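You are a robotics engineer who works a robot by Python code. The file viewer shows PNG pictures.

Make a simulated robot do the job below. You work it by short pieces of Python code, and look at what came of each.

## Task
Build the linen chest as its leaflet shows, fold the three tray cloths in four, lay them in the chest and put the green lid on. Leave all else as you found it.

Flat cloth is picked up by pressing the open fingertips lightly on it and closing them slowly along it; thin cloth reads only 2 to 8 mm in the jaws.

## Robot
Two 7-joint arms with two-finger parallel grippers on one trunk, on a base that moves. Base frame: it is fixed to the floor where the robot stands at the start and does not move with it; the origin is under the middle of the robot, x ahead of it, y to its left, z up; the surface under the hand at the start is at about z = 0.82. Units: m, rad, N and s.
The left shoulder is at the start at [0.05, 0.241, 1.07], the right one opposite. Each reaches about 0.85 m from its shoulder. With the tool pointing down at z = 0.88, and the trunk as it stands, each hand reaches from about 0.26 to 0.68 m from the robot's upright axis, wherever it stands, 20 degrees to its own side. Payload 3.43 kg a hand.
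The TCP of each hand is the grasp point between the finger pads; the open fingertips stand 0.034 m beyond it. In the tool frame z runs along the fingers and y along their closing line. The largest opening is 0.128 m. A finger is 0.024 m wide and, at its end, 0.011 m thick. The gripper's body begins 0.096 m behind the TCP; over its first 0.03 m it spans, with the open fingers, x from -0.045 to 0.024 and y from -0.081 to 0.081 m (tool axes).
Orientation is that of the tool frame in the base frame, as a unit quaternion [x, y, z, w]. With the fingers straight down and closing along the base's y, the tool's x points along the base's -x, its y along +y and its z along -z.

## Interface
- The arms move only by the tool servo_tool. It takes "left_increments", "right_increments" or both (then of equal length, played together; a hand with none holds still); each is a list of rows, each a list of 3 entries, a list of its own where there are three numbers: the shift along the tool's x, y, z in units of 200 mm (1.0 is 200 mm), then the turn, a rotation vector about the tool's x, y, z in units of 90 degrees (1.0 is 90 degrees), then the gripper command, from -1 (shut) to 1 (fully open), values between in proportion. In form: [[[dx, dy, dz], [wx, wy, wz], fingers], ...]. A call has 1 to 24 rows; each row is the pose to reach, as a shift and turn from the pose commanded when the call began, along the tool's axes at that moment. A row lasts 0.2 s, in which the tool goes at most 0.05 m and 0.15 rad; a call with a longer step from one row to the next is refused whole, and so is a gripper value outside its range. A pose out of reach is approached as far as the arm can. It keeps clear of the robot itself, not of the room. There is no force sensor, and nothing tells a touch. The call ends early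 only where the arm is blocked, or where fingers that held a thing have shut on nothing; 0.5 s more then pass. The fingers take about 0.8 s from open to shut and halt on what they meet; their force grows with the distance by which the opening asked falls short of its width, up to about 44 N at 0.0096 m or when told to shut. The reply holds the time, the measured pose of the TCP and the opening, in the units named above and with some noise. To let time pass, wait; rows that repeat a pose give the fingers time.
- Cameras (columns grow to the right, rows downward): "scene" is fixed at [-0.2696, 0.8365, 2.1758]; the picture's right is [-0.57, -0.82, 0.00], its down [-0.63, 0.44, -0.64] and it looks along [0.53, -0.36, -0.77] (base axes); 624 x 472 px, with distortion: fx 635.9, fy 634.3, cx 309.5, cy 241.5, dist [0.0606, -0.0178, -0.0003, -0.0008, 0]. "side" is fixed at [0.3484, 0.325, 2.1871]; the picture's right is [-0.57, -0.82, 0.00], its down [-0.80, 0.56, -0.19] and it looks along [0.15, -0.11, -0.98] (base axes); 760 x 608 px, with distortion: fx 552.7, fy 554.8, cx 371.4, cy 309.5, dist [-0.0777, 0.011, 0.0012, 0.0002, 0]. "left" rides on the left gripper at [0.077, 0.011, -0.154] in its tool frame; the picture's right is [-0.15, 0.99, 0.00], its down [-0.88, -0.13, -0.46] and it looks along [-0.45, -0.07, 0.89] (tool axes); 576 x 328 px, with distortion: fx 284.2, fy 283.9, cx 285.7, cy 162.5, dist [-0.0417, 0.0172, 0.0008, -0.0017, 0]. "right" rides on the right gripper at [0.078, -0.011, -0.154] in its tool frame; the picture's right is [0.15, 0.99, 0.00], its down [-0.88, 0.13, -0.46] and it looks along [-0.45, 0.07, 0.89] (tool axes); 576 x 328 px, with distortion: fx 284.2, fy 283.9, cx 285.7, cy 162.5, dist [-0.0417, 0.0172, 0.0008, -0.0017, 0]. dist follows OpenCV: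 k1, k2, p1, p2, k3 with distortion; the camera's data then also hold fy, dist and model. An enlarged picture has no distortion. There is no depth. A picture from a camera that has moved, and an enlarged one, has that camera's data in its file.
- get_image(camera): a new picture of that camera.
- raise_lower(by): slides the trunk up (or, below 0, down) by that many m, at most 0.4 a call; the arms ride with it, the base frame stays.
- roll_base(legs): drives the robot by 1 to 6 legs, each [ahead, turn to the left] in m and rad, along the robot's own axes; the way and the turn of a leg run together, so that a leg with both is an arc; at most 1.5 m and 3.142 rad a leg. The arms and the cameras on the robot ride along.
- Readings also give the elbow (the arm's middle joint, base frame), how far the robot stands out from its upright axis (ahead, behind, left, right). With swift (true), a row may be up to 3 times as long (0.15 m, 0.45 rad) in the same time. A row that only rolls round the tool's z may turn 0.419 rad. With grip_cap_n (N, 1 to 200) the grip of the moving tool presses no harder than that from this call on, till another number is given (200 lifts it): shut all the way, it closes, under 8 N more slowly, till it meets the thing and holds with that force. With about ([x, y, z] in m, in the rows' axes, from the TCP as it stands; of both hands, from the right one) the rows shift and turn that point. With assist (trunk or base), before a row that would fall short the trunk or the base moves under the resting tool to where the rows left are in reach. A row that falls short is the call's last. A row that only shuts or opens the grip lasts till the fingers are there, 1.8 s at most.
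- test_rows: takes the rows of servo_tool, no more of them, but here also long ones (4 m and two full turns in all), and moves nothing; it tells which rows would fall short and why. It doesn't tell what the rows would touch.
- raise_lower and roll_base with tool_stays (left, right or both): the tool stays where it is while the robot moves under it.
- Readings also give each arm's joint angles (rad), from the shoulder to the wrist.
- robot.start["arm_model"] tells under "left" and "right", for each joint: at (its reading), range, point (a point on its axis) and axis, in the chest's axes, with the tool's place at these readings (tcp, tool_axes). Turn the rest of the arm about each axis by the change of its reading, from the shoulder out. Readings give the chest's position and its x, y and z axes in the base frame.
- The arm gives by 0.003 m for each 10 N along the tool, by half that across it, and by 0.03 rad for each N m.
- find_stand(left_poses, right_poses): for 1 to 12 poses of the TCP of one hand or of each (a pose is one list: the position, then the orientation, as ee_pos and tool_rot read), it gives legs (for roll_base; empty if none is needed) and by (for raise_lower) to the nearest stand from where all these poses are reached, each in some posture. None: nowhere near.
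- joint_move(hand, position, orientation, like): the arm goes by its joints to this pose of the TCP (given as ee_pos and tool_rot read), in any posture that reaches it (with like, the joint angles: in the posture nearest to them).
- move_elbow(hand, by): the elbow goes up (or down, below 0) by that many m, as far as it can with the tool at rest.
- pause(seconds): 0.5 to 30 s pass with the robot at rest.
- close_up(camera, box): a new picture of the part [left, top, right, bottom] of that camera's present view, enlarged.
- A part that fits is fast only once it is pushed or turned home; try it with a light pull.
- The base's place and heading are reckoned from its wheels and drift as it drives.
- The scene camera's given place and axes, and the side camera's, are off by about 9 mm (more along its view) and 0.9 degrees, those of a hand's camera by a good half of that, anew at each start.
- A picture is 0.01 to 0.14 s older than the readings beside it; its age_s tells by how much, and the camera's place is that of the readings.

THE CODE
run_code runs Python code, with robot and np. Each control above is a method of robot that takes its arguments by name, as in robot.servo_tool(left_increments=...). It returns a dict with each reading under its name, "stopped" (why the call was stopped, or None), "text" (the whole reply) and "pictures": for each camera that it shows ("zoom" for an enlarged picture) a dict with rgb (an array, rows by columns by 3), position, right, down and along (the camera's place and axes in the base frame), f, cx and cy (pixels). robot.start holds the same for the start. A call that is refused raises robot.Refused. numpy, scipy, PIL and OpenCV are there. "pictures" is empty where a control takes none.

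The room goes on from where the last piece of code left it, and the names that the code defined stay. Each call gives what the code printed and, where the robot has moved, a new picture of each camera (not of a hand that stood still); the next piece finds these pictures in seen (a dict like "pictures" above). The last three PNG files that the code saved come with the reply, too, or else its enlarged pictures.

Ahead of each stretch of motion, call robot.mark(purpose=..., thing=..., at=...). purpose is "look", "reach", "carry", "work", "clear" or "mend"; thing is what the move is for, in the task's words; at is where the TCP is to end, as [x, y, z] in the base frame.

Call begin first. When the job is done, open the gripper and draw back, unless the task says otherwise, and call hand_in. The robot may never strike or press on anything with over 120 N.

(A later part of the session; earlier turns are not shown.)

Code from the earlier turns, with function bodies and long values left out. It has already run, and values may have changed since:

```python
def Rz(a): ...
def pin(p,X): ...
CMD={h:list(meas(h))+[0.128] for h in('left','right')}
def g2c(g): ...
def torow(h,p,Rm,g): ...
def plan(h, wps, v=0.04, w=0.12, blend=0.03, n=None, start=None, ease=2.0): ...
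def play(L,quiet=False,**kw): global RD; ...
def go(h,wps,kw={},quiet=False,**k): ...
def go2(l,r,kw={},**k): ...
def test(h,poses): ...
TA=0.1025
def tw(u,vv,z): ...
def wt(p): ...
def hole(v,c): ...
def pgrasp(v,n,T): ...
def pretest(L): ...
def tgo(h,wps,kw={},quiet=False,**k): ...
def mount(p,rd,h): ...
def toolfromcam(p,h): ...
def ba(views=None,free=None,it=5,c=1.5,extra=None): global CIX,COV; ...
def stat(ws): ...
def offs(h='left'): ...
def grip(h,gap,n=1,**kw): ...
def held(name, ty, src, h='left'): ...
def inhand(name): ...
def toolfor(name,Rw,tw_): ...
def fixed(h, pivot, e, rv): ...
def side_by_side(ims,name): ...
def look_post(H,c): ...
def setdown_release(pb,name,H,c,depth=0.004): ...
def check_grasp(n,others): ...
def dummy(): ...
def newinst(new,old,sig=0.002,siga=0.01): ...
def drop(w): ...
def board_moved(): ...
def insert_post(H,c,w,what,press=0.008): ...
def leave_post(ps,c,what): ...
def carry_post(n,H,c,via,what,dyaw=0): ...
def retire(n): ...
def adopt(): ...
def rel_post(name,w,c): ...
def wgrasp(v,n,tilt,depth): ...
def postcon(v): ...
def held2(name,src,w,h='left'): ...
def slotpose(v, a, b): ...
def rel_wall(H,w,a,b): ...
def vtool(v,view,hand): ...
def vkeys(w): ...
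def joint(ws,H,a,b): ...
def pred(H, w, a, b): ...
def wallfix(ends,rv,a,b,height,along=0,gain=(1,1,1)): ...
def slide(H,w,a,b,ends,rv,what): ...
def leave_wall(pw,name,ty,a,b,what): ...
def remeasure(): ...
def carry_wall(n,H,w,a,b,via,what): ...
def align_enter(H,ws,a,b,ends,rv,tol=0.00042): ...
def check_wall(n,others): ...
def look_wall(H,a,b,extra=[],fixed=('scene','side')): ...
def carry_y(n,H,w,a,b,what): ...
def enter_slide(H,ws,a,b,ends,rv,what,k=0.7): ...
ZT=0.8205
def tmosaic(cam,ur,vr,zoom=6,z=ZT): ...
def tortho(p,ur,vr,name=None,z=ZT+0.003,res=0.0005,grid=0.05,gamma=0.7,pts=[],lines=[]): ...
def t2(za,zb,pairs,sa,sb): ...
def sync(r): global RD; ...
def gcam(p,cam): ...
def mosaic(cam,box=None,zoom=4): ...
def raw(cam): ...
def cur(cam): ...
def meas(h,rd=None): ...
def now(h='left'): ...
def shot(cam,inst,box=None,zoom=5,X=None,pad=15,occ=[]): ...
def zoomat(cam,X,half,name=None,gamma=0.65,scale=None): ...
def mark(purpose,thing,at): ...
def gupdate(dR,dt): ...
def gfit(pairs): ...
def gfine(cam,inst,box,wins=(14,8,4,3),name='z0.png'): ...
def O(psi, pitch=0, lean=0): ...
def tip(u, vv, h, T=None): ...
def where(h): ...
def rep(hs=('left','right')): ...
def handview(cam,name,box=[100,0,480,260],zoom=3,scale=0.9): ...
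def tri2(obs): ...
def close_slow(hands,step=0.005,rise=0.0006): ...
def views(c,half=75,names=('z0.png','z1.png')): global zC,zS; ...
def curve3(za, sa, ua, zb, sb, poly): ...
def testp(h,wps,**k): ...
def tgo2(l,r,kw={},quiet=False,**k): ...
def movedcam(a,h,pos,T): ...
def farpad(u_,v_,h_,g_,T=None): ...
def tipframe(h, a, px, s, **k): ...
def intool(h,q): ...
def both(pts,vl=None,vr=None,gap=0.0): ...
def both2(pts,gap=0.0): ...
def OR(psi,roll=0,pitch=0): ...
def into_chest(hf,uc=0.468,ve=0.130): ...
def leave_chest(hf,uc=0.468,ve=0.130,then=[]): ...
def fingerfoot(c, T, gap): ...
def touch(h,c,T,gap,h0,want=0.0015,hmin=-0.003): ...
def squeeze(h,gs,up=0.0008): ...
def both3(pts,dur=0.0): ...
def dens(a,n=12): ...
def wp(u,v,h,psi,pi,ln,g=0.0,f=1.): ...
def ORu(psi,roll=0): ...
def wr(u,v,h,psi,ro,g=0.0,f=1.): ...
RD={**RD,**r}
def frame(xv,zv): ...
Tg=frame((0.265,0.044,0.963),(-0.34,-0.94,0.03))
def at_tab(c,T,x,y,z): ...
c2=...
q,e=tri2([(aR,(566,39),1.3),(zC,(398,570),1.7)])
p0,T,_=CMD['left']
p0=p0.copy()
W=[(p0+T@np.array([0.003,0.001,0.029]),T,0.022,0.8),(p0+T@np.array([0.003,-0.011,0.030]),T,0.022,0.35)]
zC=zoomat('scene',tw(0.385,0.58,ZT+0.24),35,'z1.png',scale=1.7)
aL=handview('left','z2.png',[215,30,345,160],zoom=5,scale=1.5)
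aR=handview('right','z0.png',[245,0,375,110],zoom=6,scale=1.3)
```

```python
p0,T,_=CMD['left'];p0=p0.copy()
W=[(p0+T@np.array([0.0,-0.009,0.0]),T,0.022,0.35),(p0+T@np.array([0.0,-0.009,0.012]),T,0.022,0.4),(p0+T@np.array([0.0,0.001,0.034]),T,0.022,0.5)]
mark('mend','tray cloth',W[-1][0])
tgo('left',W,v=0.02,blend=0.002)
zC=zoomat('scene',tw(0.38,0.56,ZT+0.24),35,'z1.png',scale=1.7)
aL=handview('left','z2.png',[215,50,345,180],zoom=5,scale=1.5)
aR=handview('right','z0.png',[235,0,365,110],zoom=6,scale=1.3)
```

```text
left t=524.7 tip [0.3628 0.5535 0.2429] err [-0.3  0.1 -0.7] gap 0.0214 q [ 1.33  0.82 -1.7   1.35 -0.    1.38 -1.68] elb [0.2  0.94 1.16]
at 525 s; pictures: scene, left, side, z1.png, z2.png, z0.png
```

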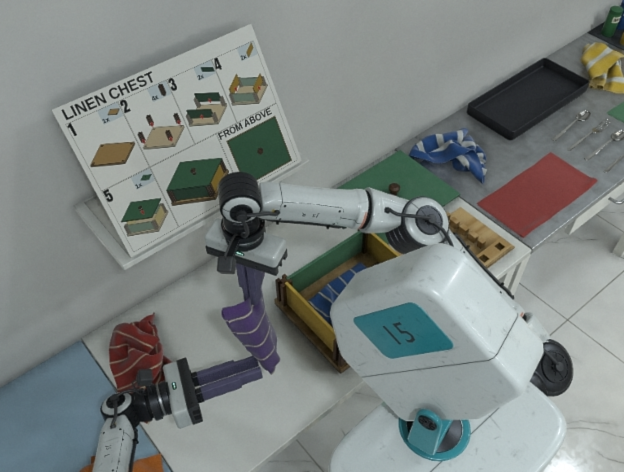

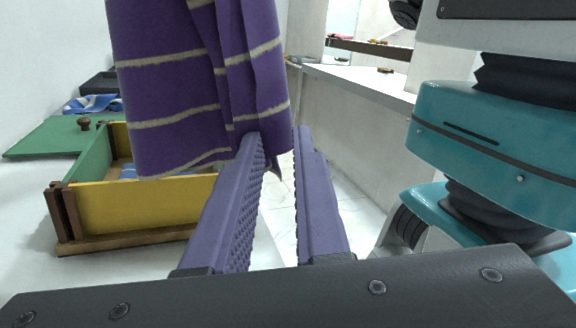

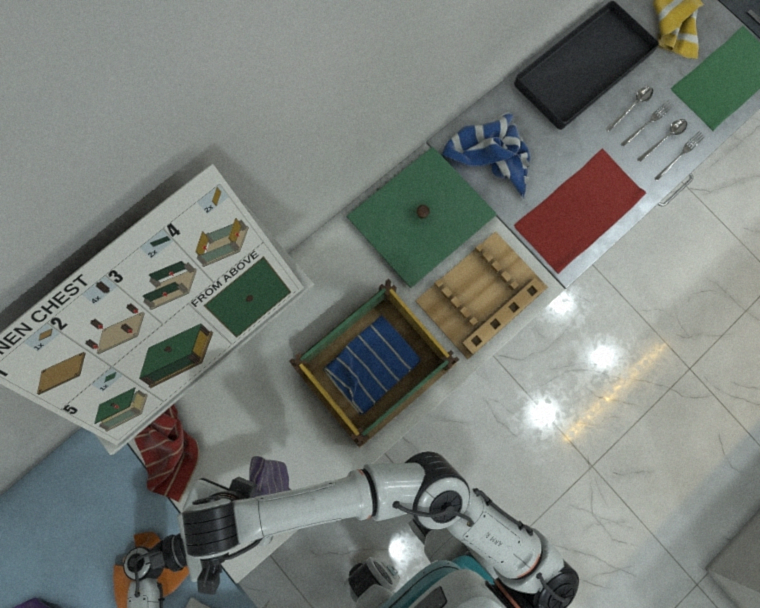

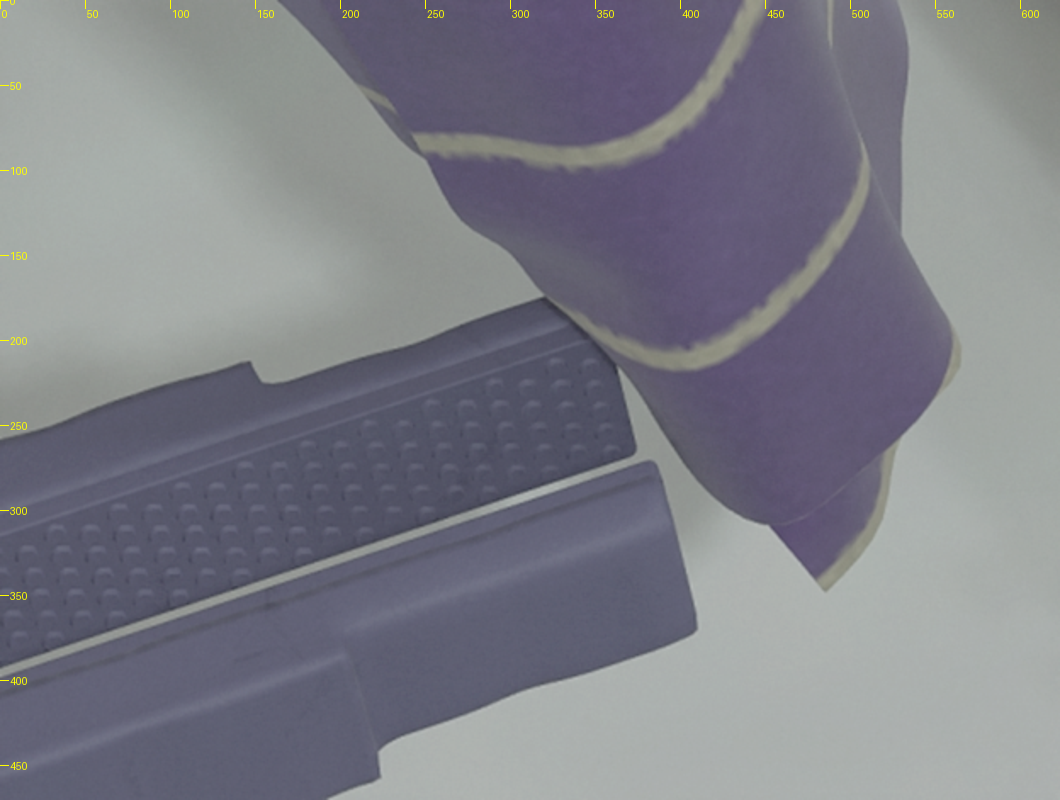

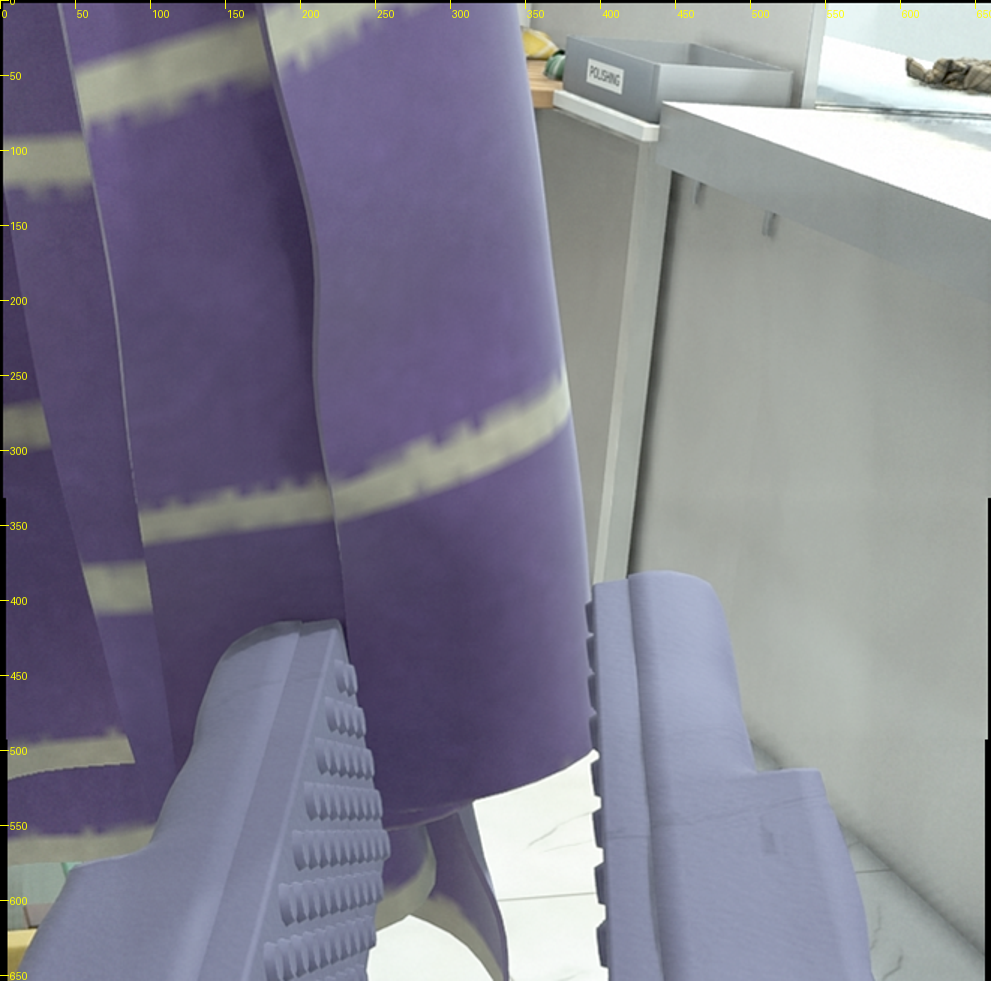

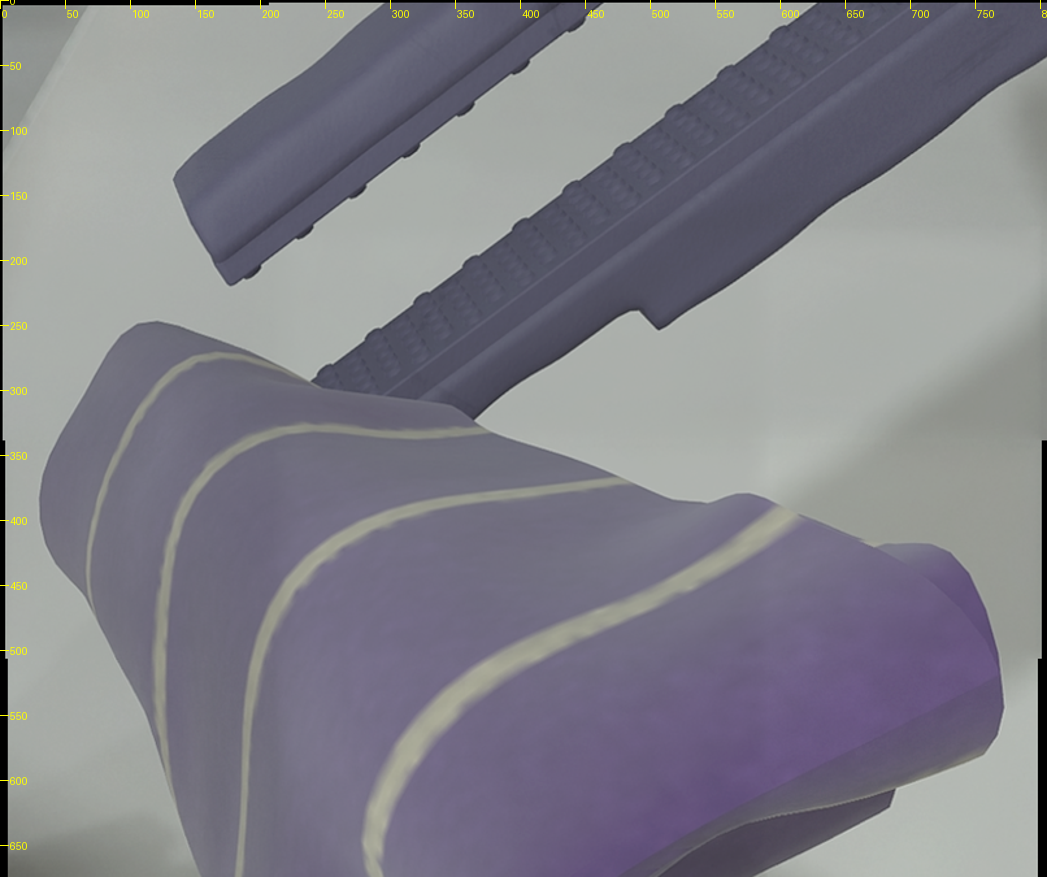

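```python
p0,T,_=CMD['left'];p0=p0.copy()
mark('mend','tray cloth',tip(0.365,0.635,0.225,O(86,-85)))
lw=[(p0+T@np.array([0,0.004,-0.06]),T,0.024),wp(0.368,0.645,0.228,84,-85,0,0.026)]
a=plan('left',lw,v=0.02,blend=0.01)
b=plan('right',[wr(0.425,0.535,0.39,5,0)],w=0.11)
L_={'left':a,'right':[tuple(CMD['right'])]*4+b}
N=max(len(x) for x in L_.values());L_={h:list(x)+[x[-1]]*(N-len(x)) for h,x in L_.items()}
if pretest(L_):
    play(L_)
    r=robot.pause(seconds=1.0);RD={**RD,**r}
    zC=zoomat('scene',tw(0.39,0.55,ZT+0.25),50,'z1.png',scale=1.7)
    aL=handview('left','z2.png',[190,20,370,190],zoom=4,scale=1.4)
    aR=handview('right','z0.png',[235,0,385,150],zoom=5,scale=1.3)
```

```text
left t=529.0 tip [0.3678 0.6448 0.2277] err [-0.1 -0.2 -0.4] gap 0.0245 q [ 1.31  1.14 -1.68  1.51 -0.08  1.28 -1.91] elb [0.13 1.   1.18]
right t=529.0 tip [0.4243 0.5356 0.3904] err [-0.8  0.6  0.4] gap 0.0024 q [ 2.09 -0.17 -1.49  0.7  -1.22  1.94 -2.26] elb [0.25 0.32 1.37]
at 530 s; pictures: scene, right, left, side, z1.png, z2.png, z0.png
```

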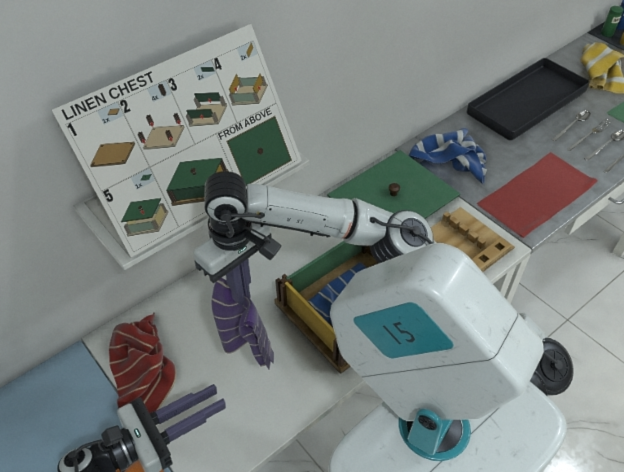

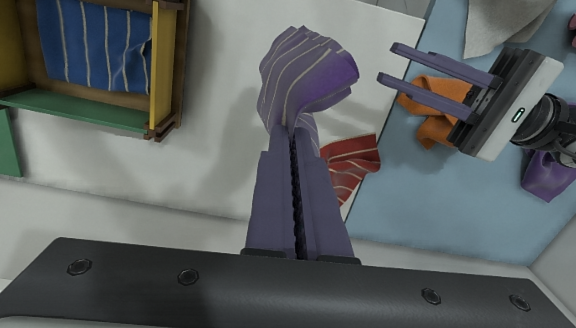

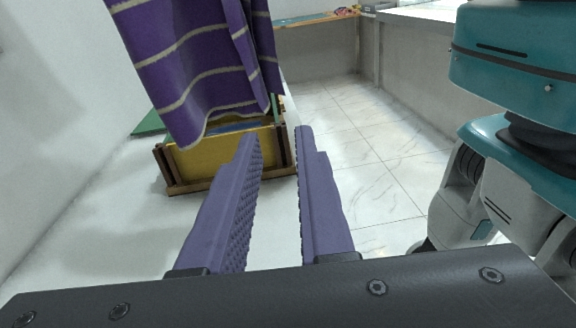

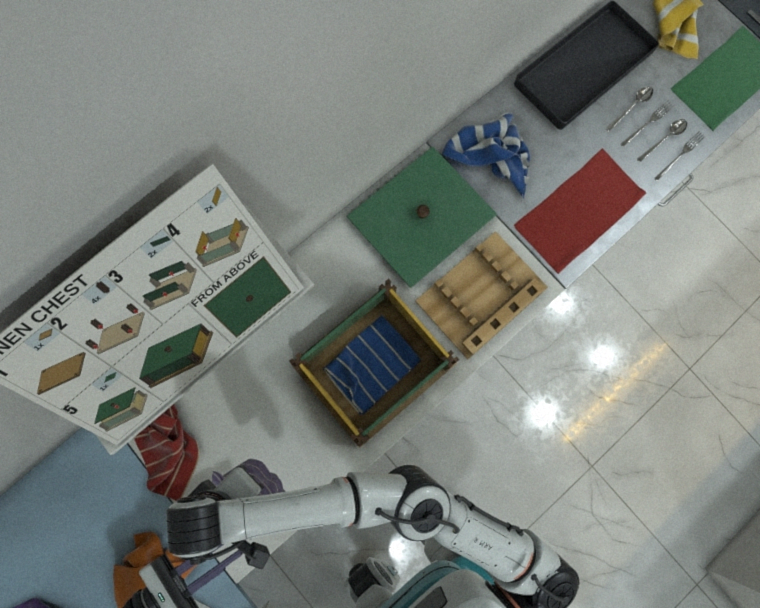

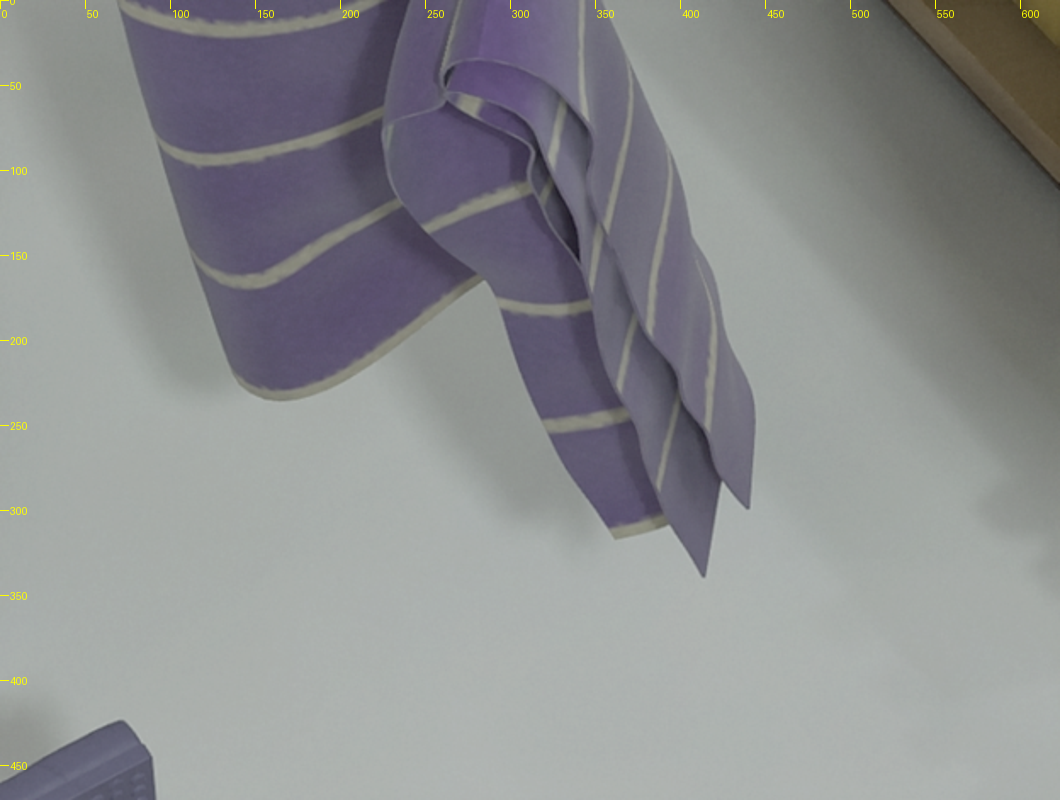

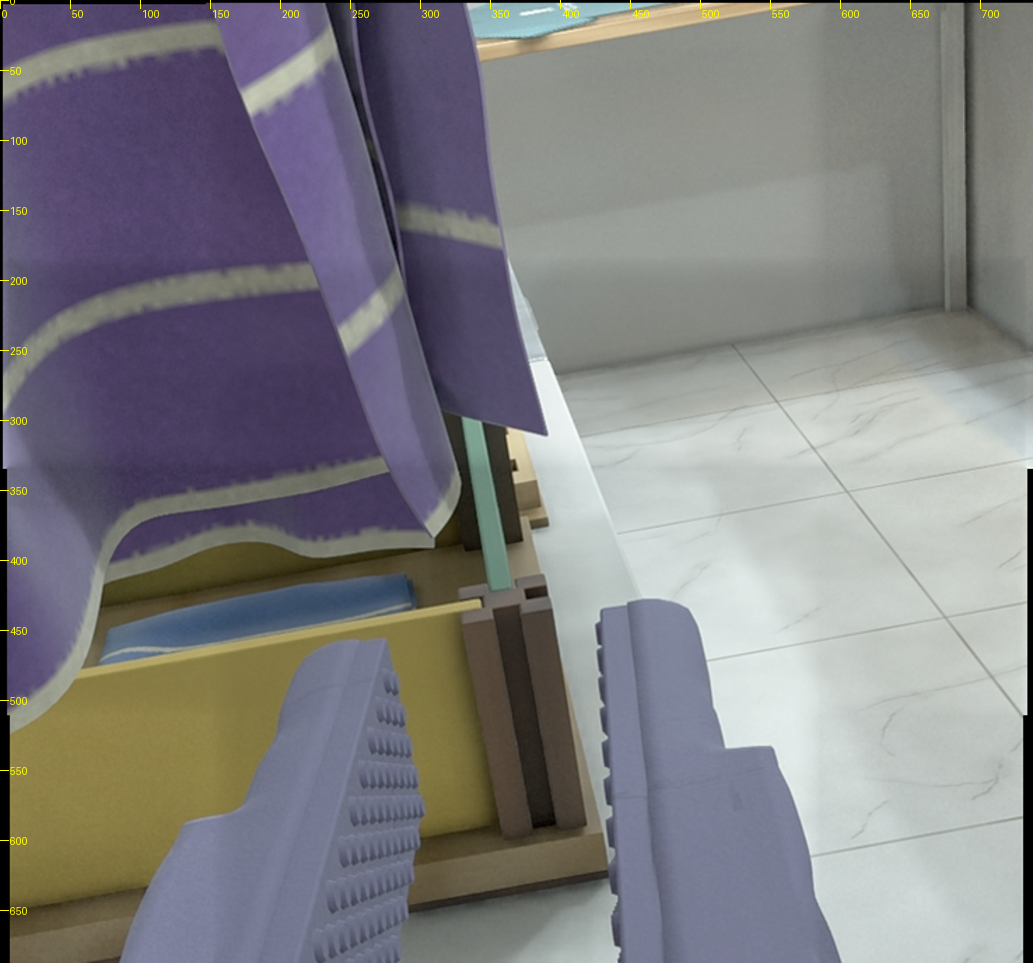

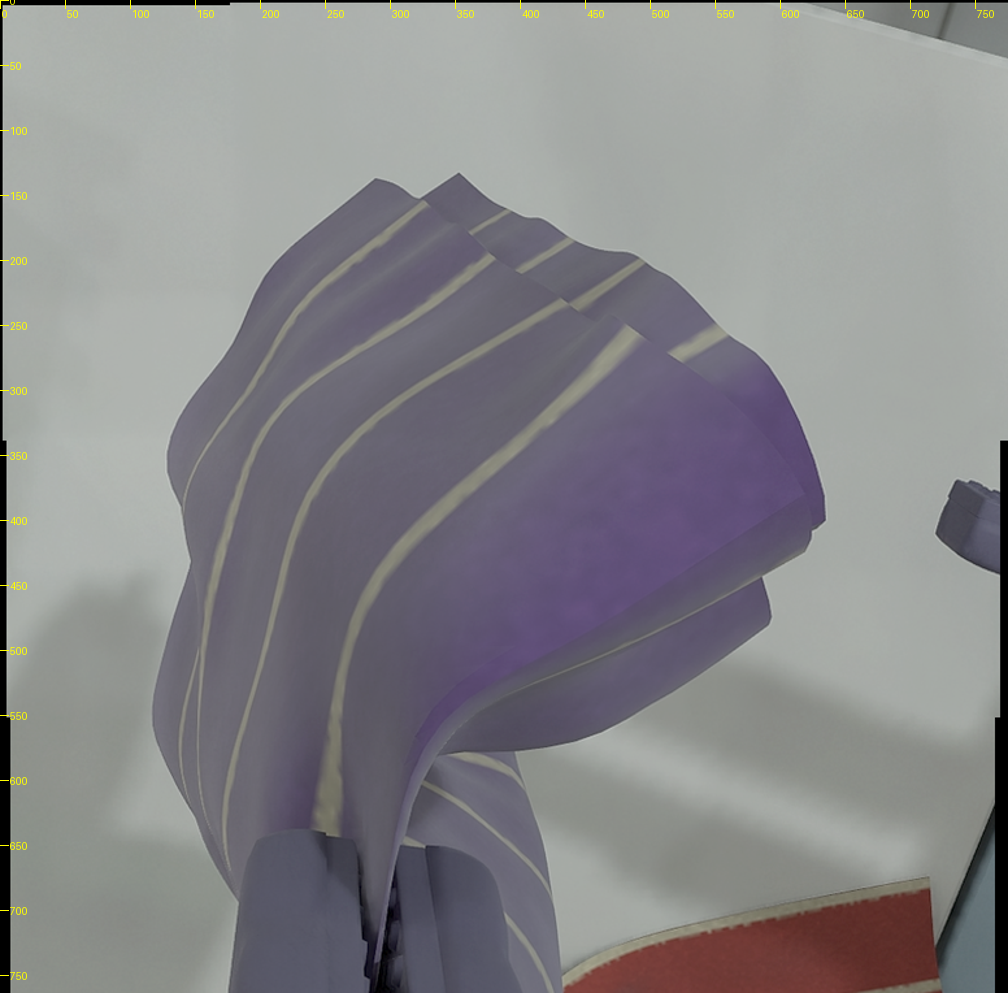

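```python
for nm,a,c in [('S2',(431,537),(614,539)),('s1',(343,345),(545,427)),('s2',(247,105),(497,303)),('inner plain',(547,435),(704,577)),('inner s9',(503,240),(659,487))]:
    q,e=tri2([(aL,a,1.4),(zC,c,1.7)]);print(nm,q.round(4),np.round(e,4),intool('left',q))
for p in [(640,535),(665,526)]:
    q,e,pp=curve3(zC,1.7,p,aL,1.4,[(431,537),(450,515),(462,490),(458,460)]);print('end edge',p,q.round(4),round(e,4),pp.round(),intool('left',q))
for p in [(585,424),(622,415)]:
    q,e,pp=curve3(zC,1.7,p,aL,1.4,[(343,345),(375,315),(400,280)]);print('s1',p,q.round(4),round(e,4),pp.round(),intool('left',q))
```

```text
S2 [0.3755 0.5446 0.2114] [0.0002 0.0002] [-0.0078 -0.0184  0.1   ]
s1 [0.3835 0.5512 0.25  ] [0.0004 0.0004] [ 0.0301 -0.0257  0.0894]
s2 [0.39   0.5535 0.2886] [0.0004 0.0004] [ 0.0683 -0.0318  0.0831]
inner plain [0.3515 0.5402 0.225 ] [0.0004 0.0004] [0.0063 0.0049 0.1057]
inner s9 [0.3543 0.5457 0.261 ] [0.0005 0.0005] [0.0416 0.0028 0.097 ]
end edge (640, 535) [0.3734 0.5401 0.2111] 0.0 [440. 527.] [-0.0077 -0.0169  0.1047]
end edge (665, 526) [0.3724 0.535  0.2102] 0.0 [445. 521.] [-0.0082 -0.0164  0.1099]
s1 (585, 424) [0.3791 0.5453 0.2511] 0.0 [365. 324.] [ 0.0316 -0.0219  0.0955]
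s1 (622, 415) [0.3755 0.5393 0.2526] 0.0 [384. 303.] [ 0.0337 -0.019   0.1017]
at 530 s; pictures: none, as the robot has not moved
```

```python
for p in [(480,282),(420,322),(350,378)]:
    q,e,pp=curve3(zC,1.7,p,aL,1.4,[(455,455),(388,468),(260,495),(140,520),(110,560),(80,670)]);print('far part',p,q.round(4),round(e,4),pp.round(),intool('left',q))
p0,T=meas('left');T=CMD['left'][1];p0=CMD['left'][0].copy()
W=[(p0+T@np.array([-0.008,-0.0175,0.075]),T,0.022,1),(p0+T@np.array([-0.008,-0.0175,0.119]),T,0.022,0.5)]
mark('mend','tray cloth',W[-1][0])
tgo('left',W,v=0.025,blend=0.01)
zC=zoomat('scene',tw(0.375,0.545,ZT+0.225),30,'z1.png',scale=1.7)
aL=handview('left','z2.png',[215,70,345,200],zoom=5,scale=1.5)
```

```text
far part (480, 282) [0.4493 0.5247 0.19  ] 0.0 [ 81. 666.] [-0.028  -0.094   0.1137]
far part (420, 322) [0.4446 0.5416 0.1983] 0.0004 [ 82. 662.] [-0.0211 -0.0875  0.0968]
far part (350, 378) [0.4389 0.5617 0.2069] 0.0001 [ 82. 662.] [-0.0143 -0.0797  0.0767]
left t=532.1 tip [0.3727 0.5258 0.2098] err [-0.3 -0.2  0.1] gap 0.0214 q [ 1.27  0.94 -1.67  1.62 -0.08  0.97 -1.91] elb [0.18 0.96 1.15]
at 532 s; pictures: scene, left, side, z1.png, z2.png
```

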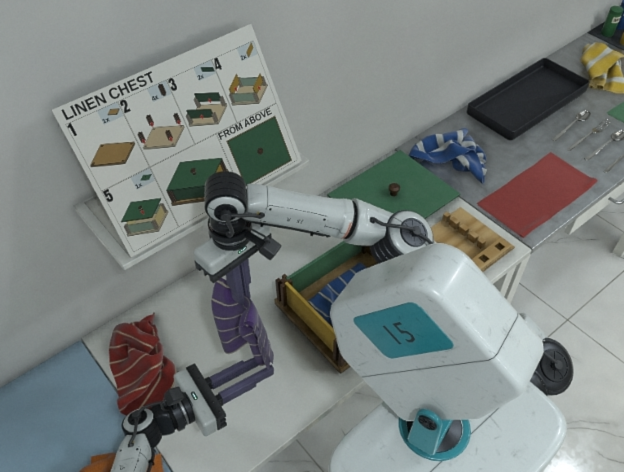

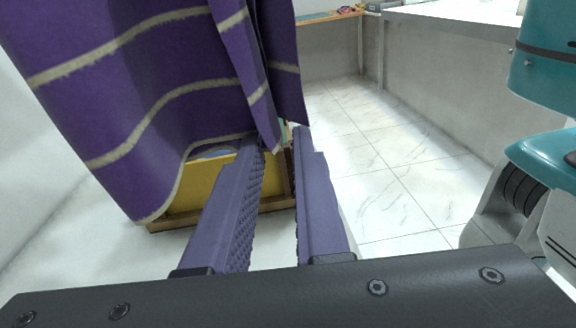

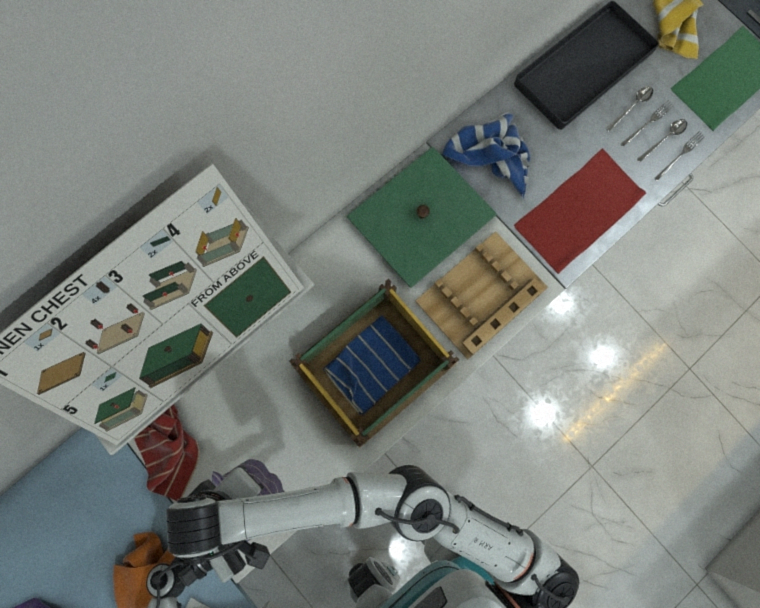

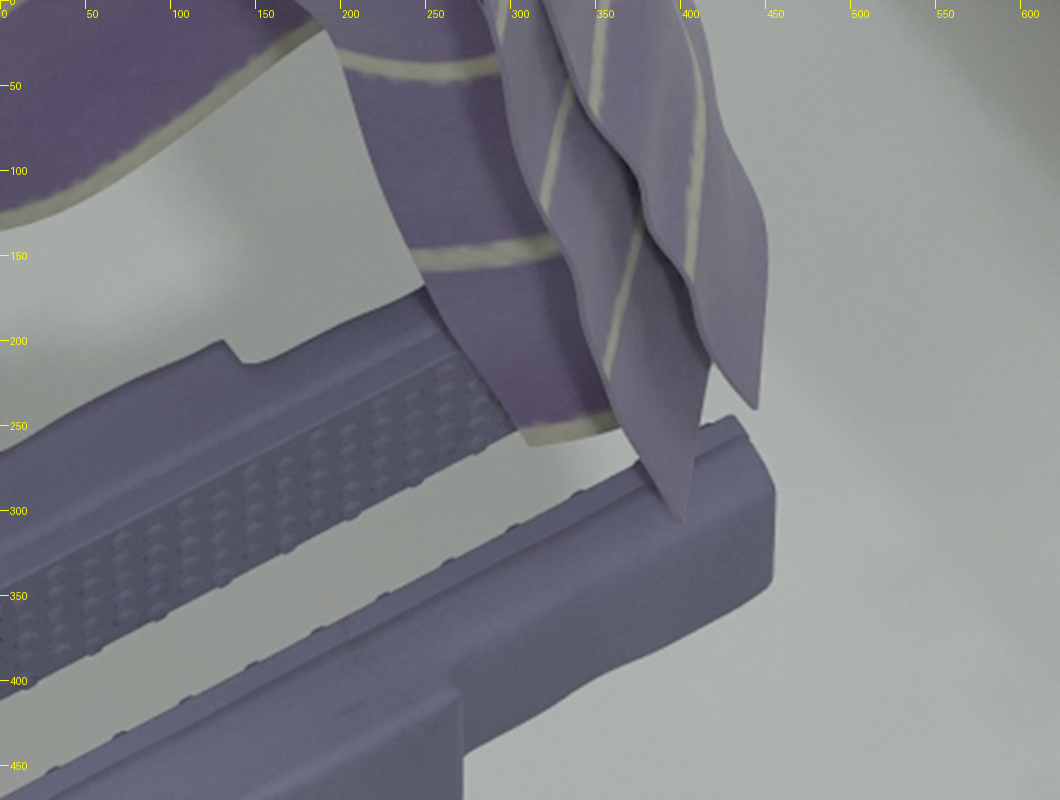

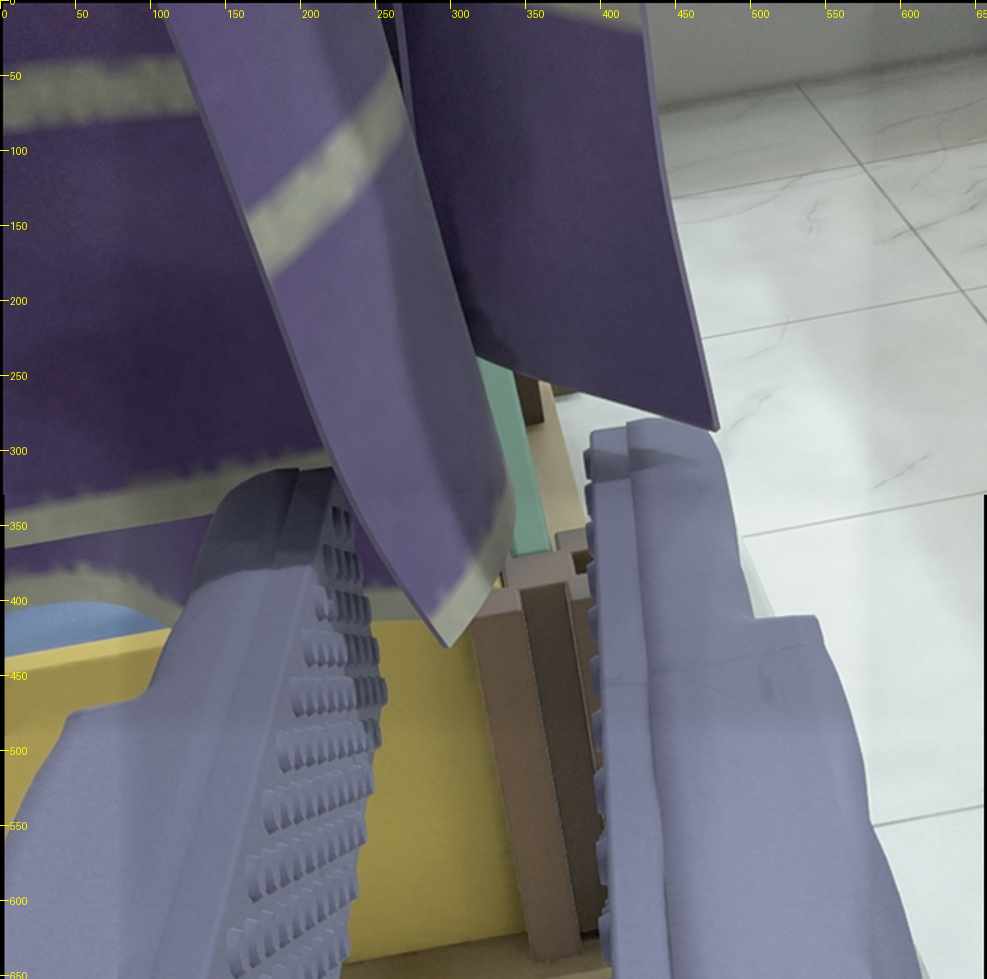

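```python
p0,T,_=CMD['left'];p1=p0+T@np.array([0.003,0,0.002])
play({'left':[(p1,T,0.012),(p1,T,0.0),(p1,T,0.0)]})
print(RD['left_finger_gap'])
lw=[wp(0.385,0.60,0.27,84,-60,0),wp(0.40,0.63,0.38,84,-15,0),wp(0.41,0.62,0.42,84,12,0)]
rw=[wr(0.425,0.51,0.37,2,12),wr(0.425,0.50,0.33,-2,25),wr(0.425,0.51,0.31,-5,32)]
n=max(len(plan('left',lw,v=0.03)),len(plan('right',rw,v=0.03)))
a=plan('left',lw,v=0.03,n=n);b=plan('right',rw,v=0.03,n=n)
print(n,[round(float(np.linalg.norm((x[0]+0.034*x[1][:,2])-(y[0]+0.034*y[1][:,2]))),3) for x,y in zip(a,b)])
if 0.001<RD['left_finger_gap']<0.0026:
    mark('mend','tray cloth',lw[-1][0])
    tgo2(lw,rw,v=0.03)
    views((0.42,0.57,ZT+0.30),100)
```

```text
left t=533.2 tip [0.3729 0.5238 0.2124] err [ 0.1  0.1 -0.1] gap 0.0015 q [ 1.28  0.94 -1.67  1.62 -0.08  0.96 -1.91] elb [0.18 0.96 1.16]
0.0015
16 [0.177, 0.162, 0.148, 0.139, 0.132, 0.125, 0.119, 0.116, 0.118, 0.124, 0.131, 0.137, 0.143, 0.148, 0.153, 0.156]
left t=537.0 tip [0.4099 0.6204 0.4195] err [-0.1  0.4 -0.5] gap 0.0015 q [ 2.42  0.21 -2.    1.16 -0.91  1.88 -0.88] elb [0.2  0.77 1.44]
right t=537.0 tip [0.4253 0.5107 0.3103] err [0.1 0.7 0.3] gap 0.0024 q [ 1.76  0.46 -1.37  1.5  -1.17  1.36 -1.96] elb [0.27 0.12 1.27]
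at 537 s; pictures: scene, right, left, side, z0.png, z1.png
```

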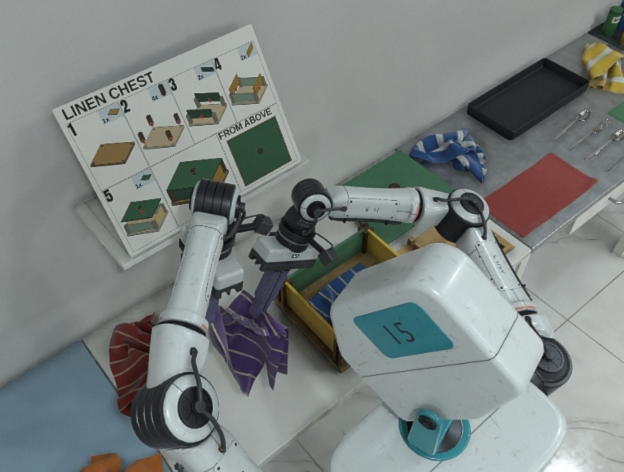

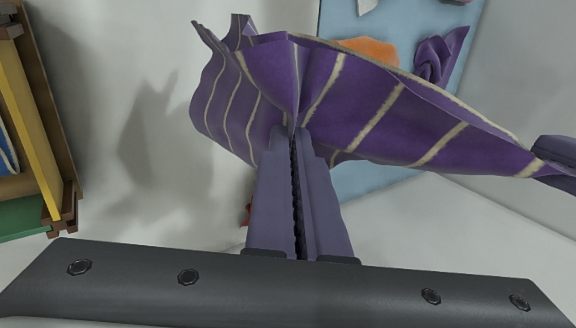

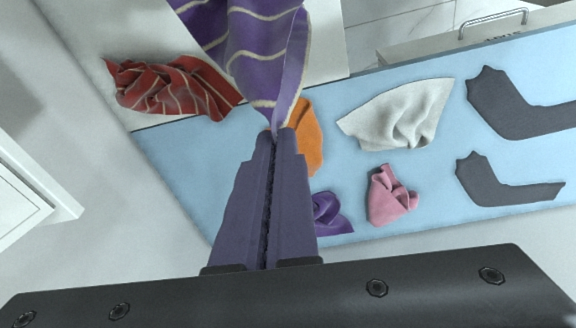

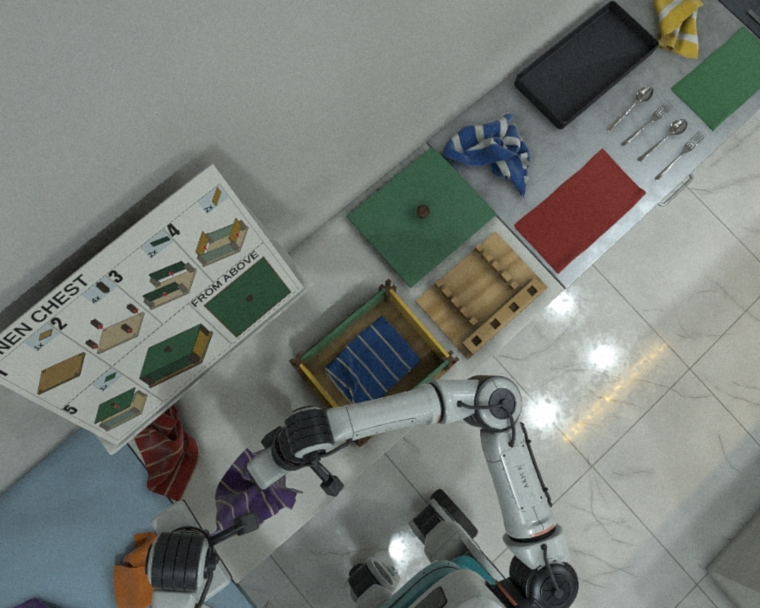

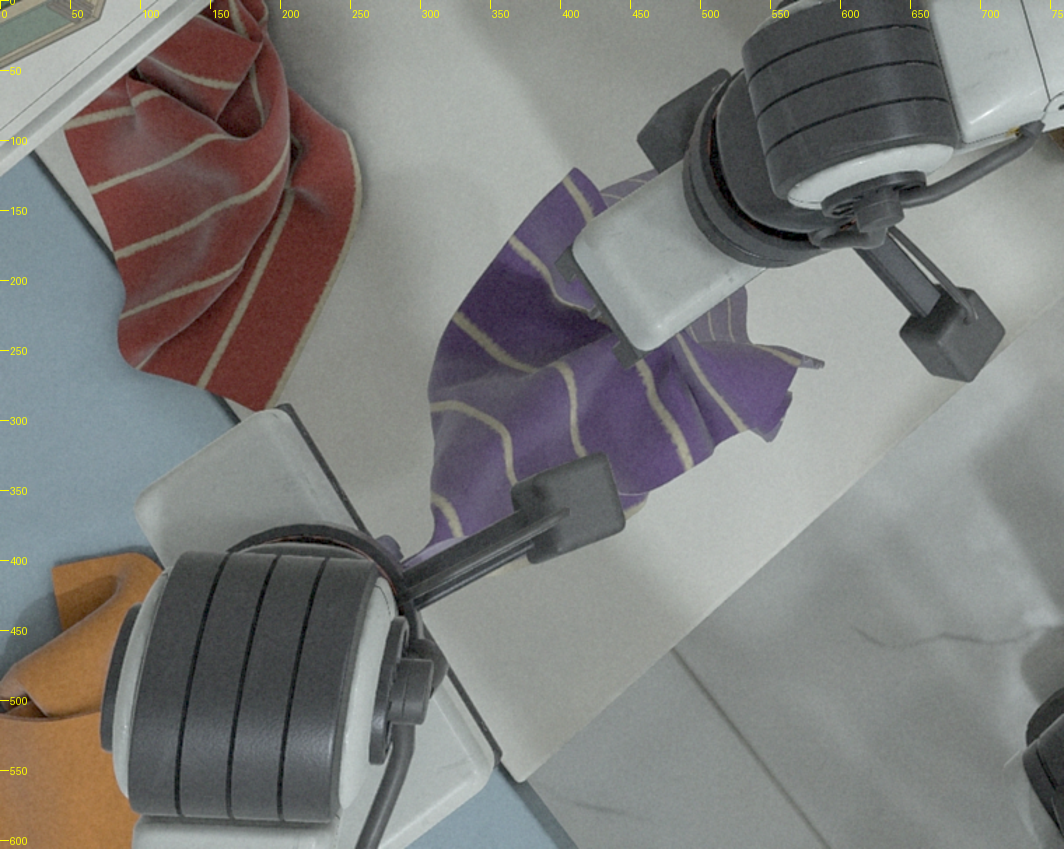

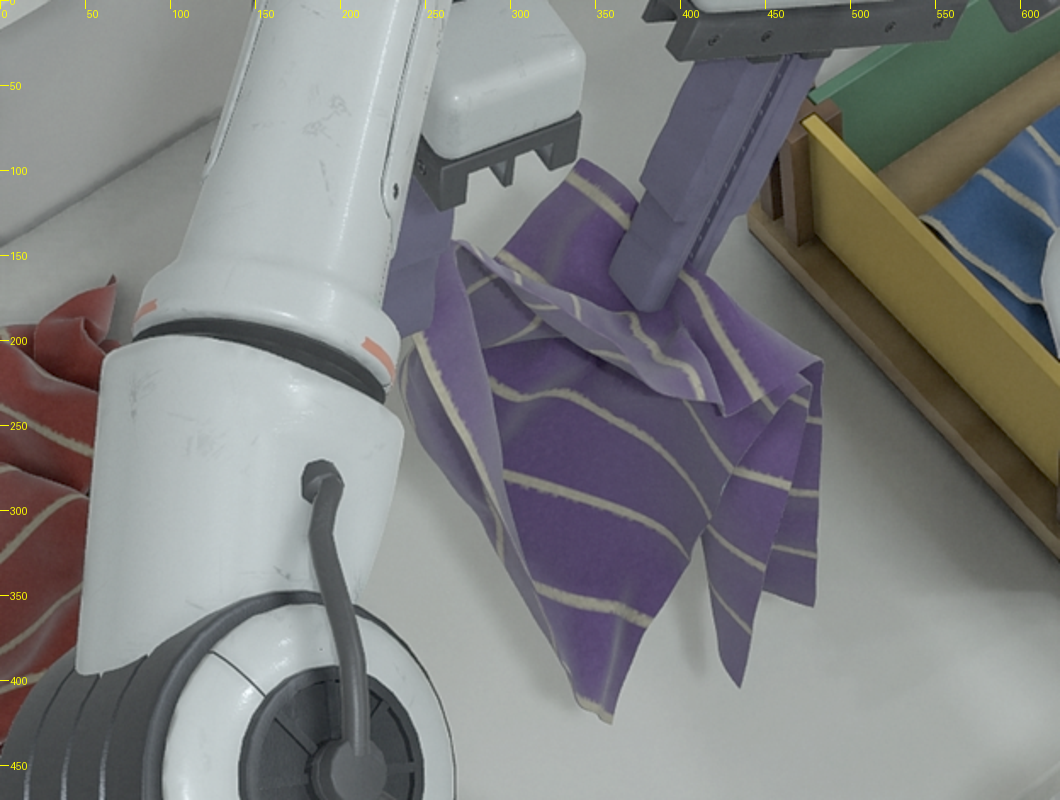

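```python
mark('mend','tray cloth',tip(0.46,0.63,0.495,O(0,33)))
grip('right',0.03,n=2,quiet=True)
lw=[wp(0.43,0.63,0.48,70,25,0),wp(0.46,0.63,0.495,0,33,0)]
rw=[wr(0.425,0.45,0.32,-15,32,0.03),wp(0.44,0.45,0.19,-66,-72,0,0.03)]
tgo2(lw,rw,v=0.03,w=0.10)
r=robot.pause(seconds=2.0);RD={**RD,**r}
views((0.44,0.58,ZT+0.2),100)
aR=handview('right','z2.png',[120,0,480,240],zoom=3,scale=1.0)
```

```text
left t=542.7 tip [0.4605 0.63   0.4943] err [ 0.4 -0.  -0.7] gap 0.0015 q [ 2.52  0.52 -1.8   1.51 -1.25  1.55 -2.19] elb [0.15 0.86 1.44]
right t=542.7 tip [0.4407 0.4501 0.1903] err [0.7 0.1 0.3] gap 0.0304 q [ 1.27  0.48 -1.36  0.89 -0.56  1.55 -1.69] elb [0.26 0.12 1.13]
at 546 s; pictures: scene, right, left, side, z0.png, z1.png, z2.png
```

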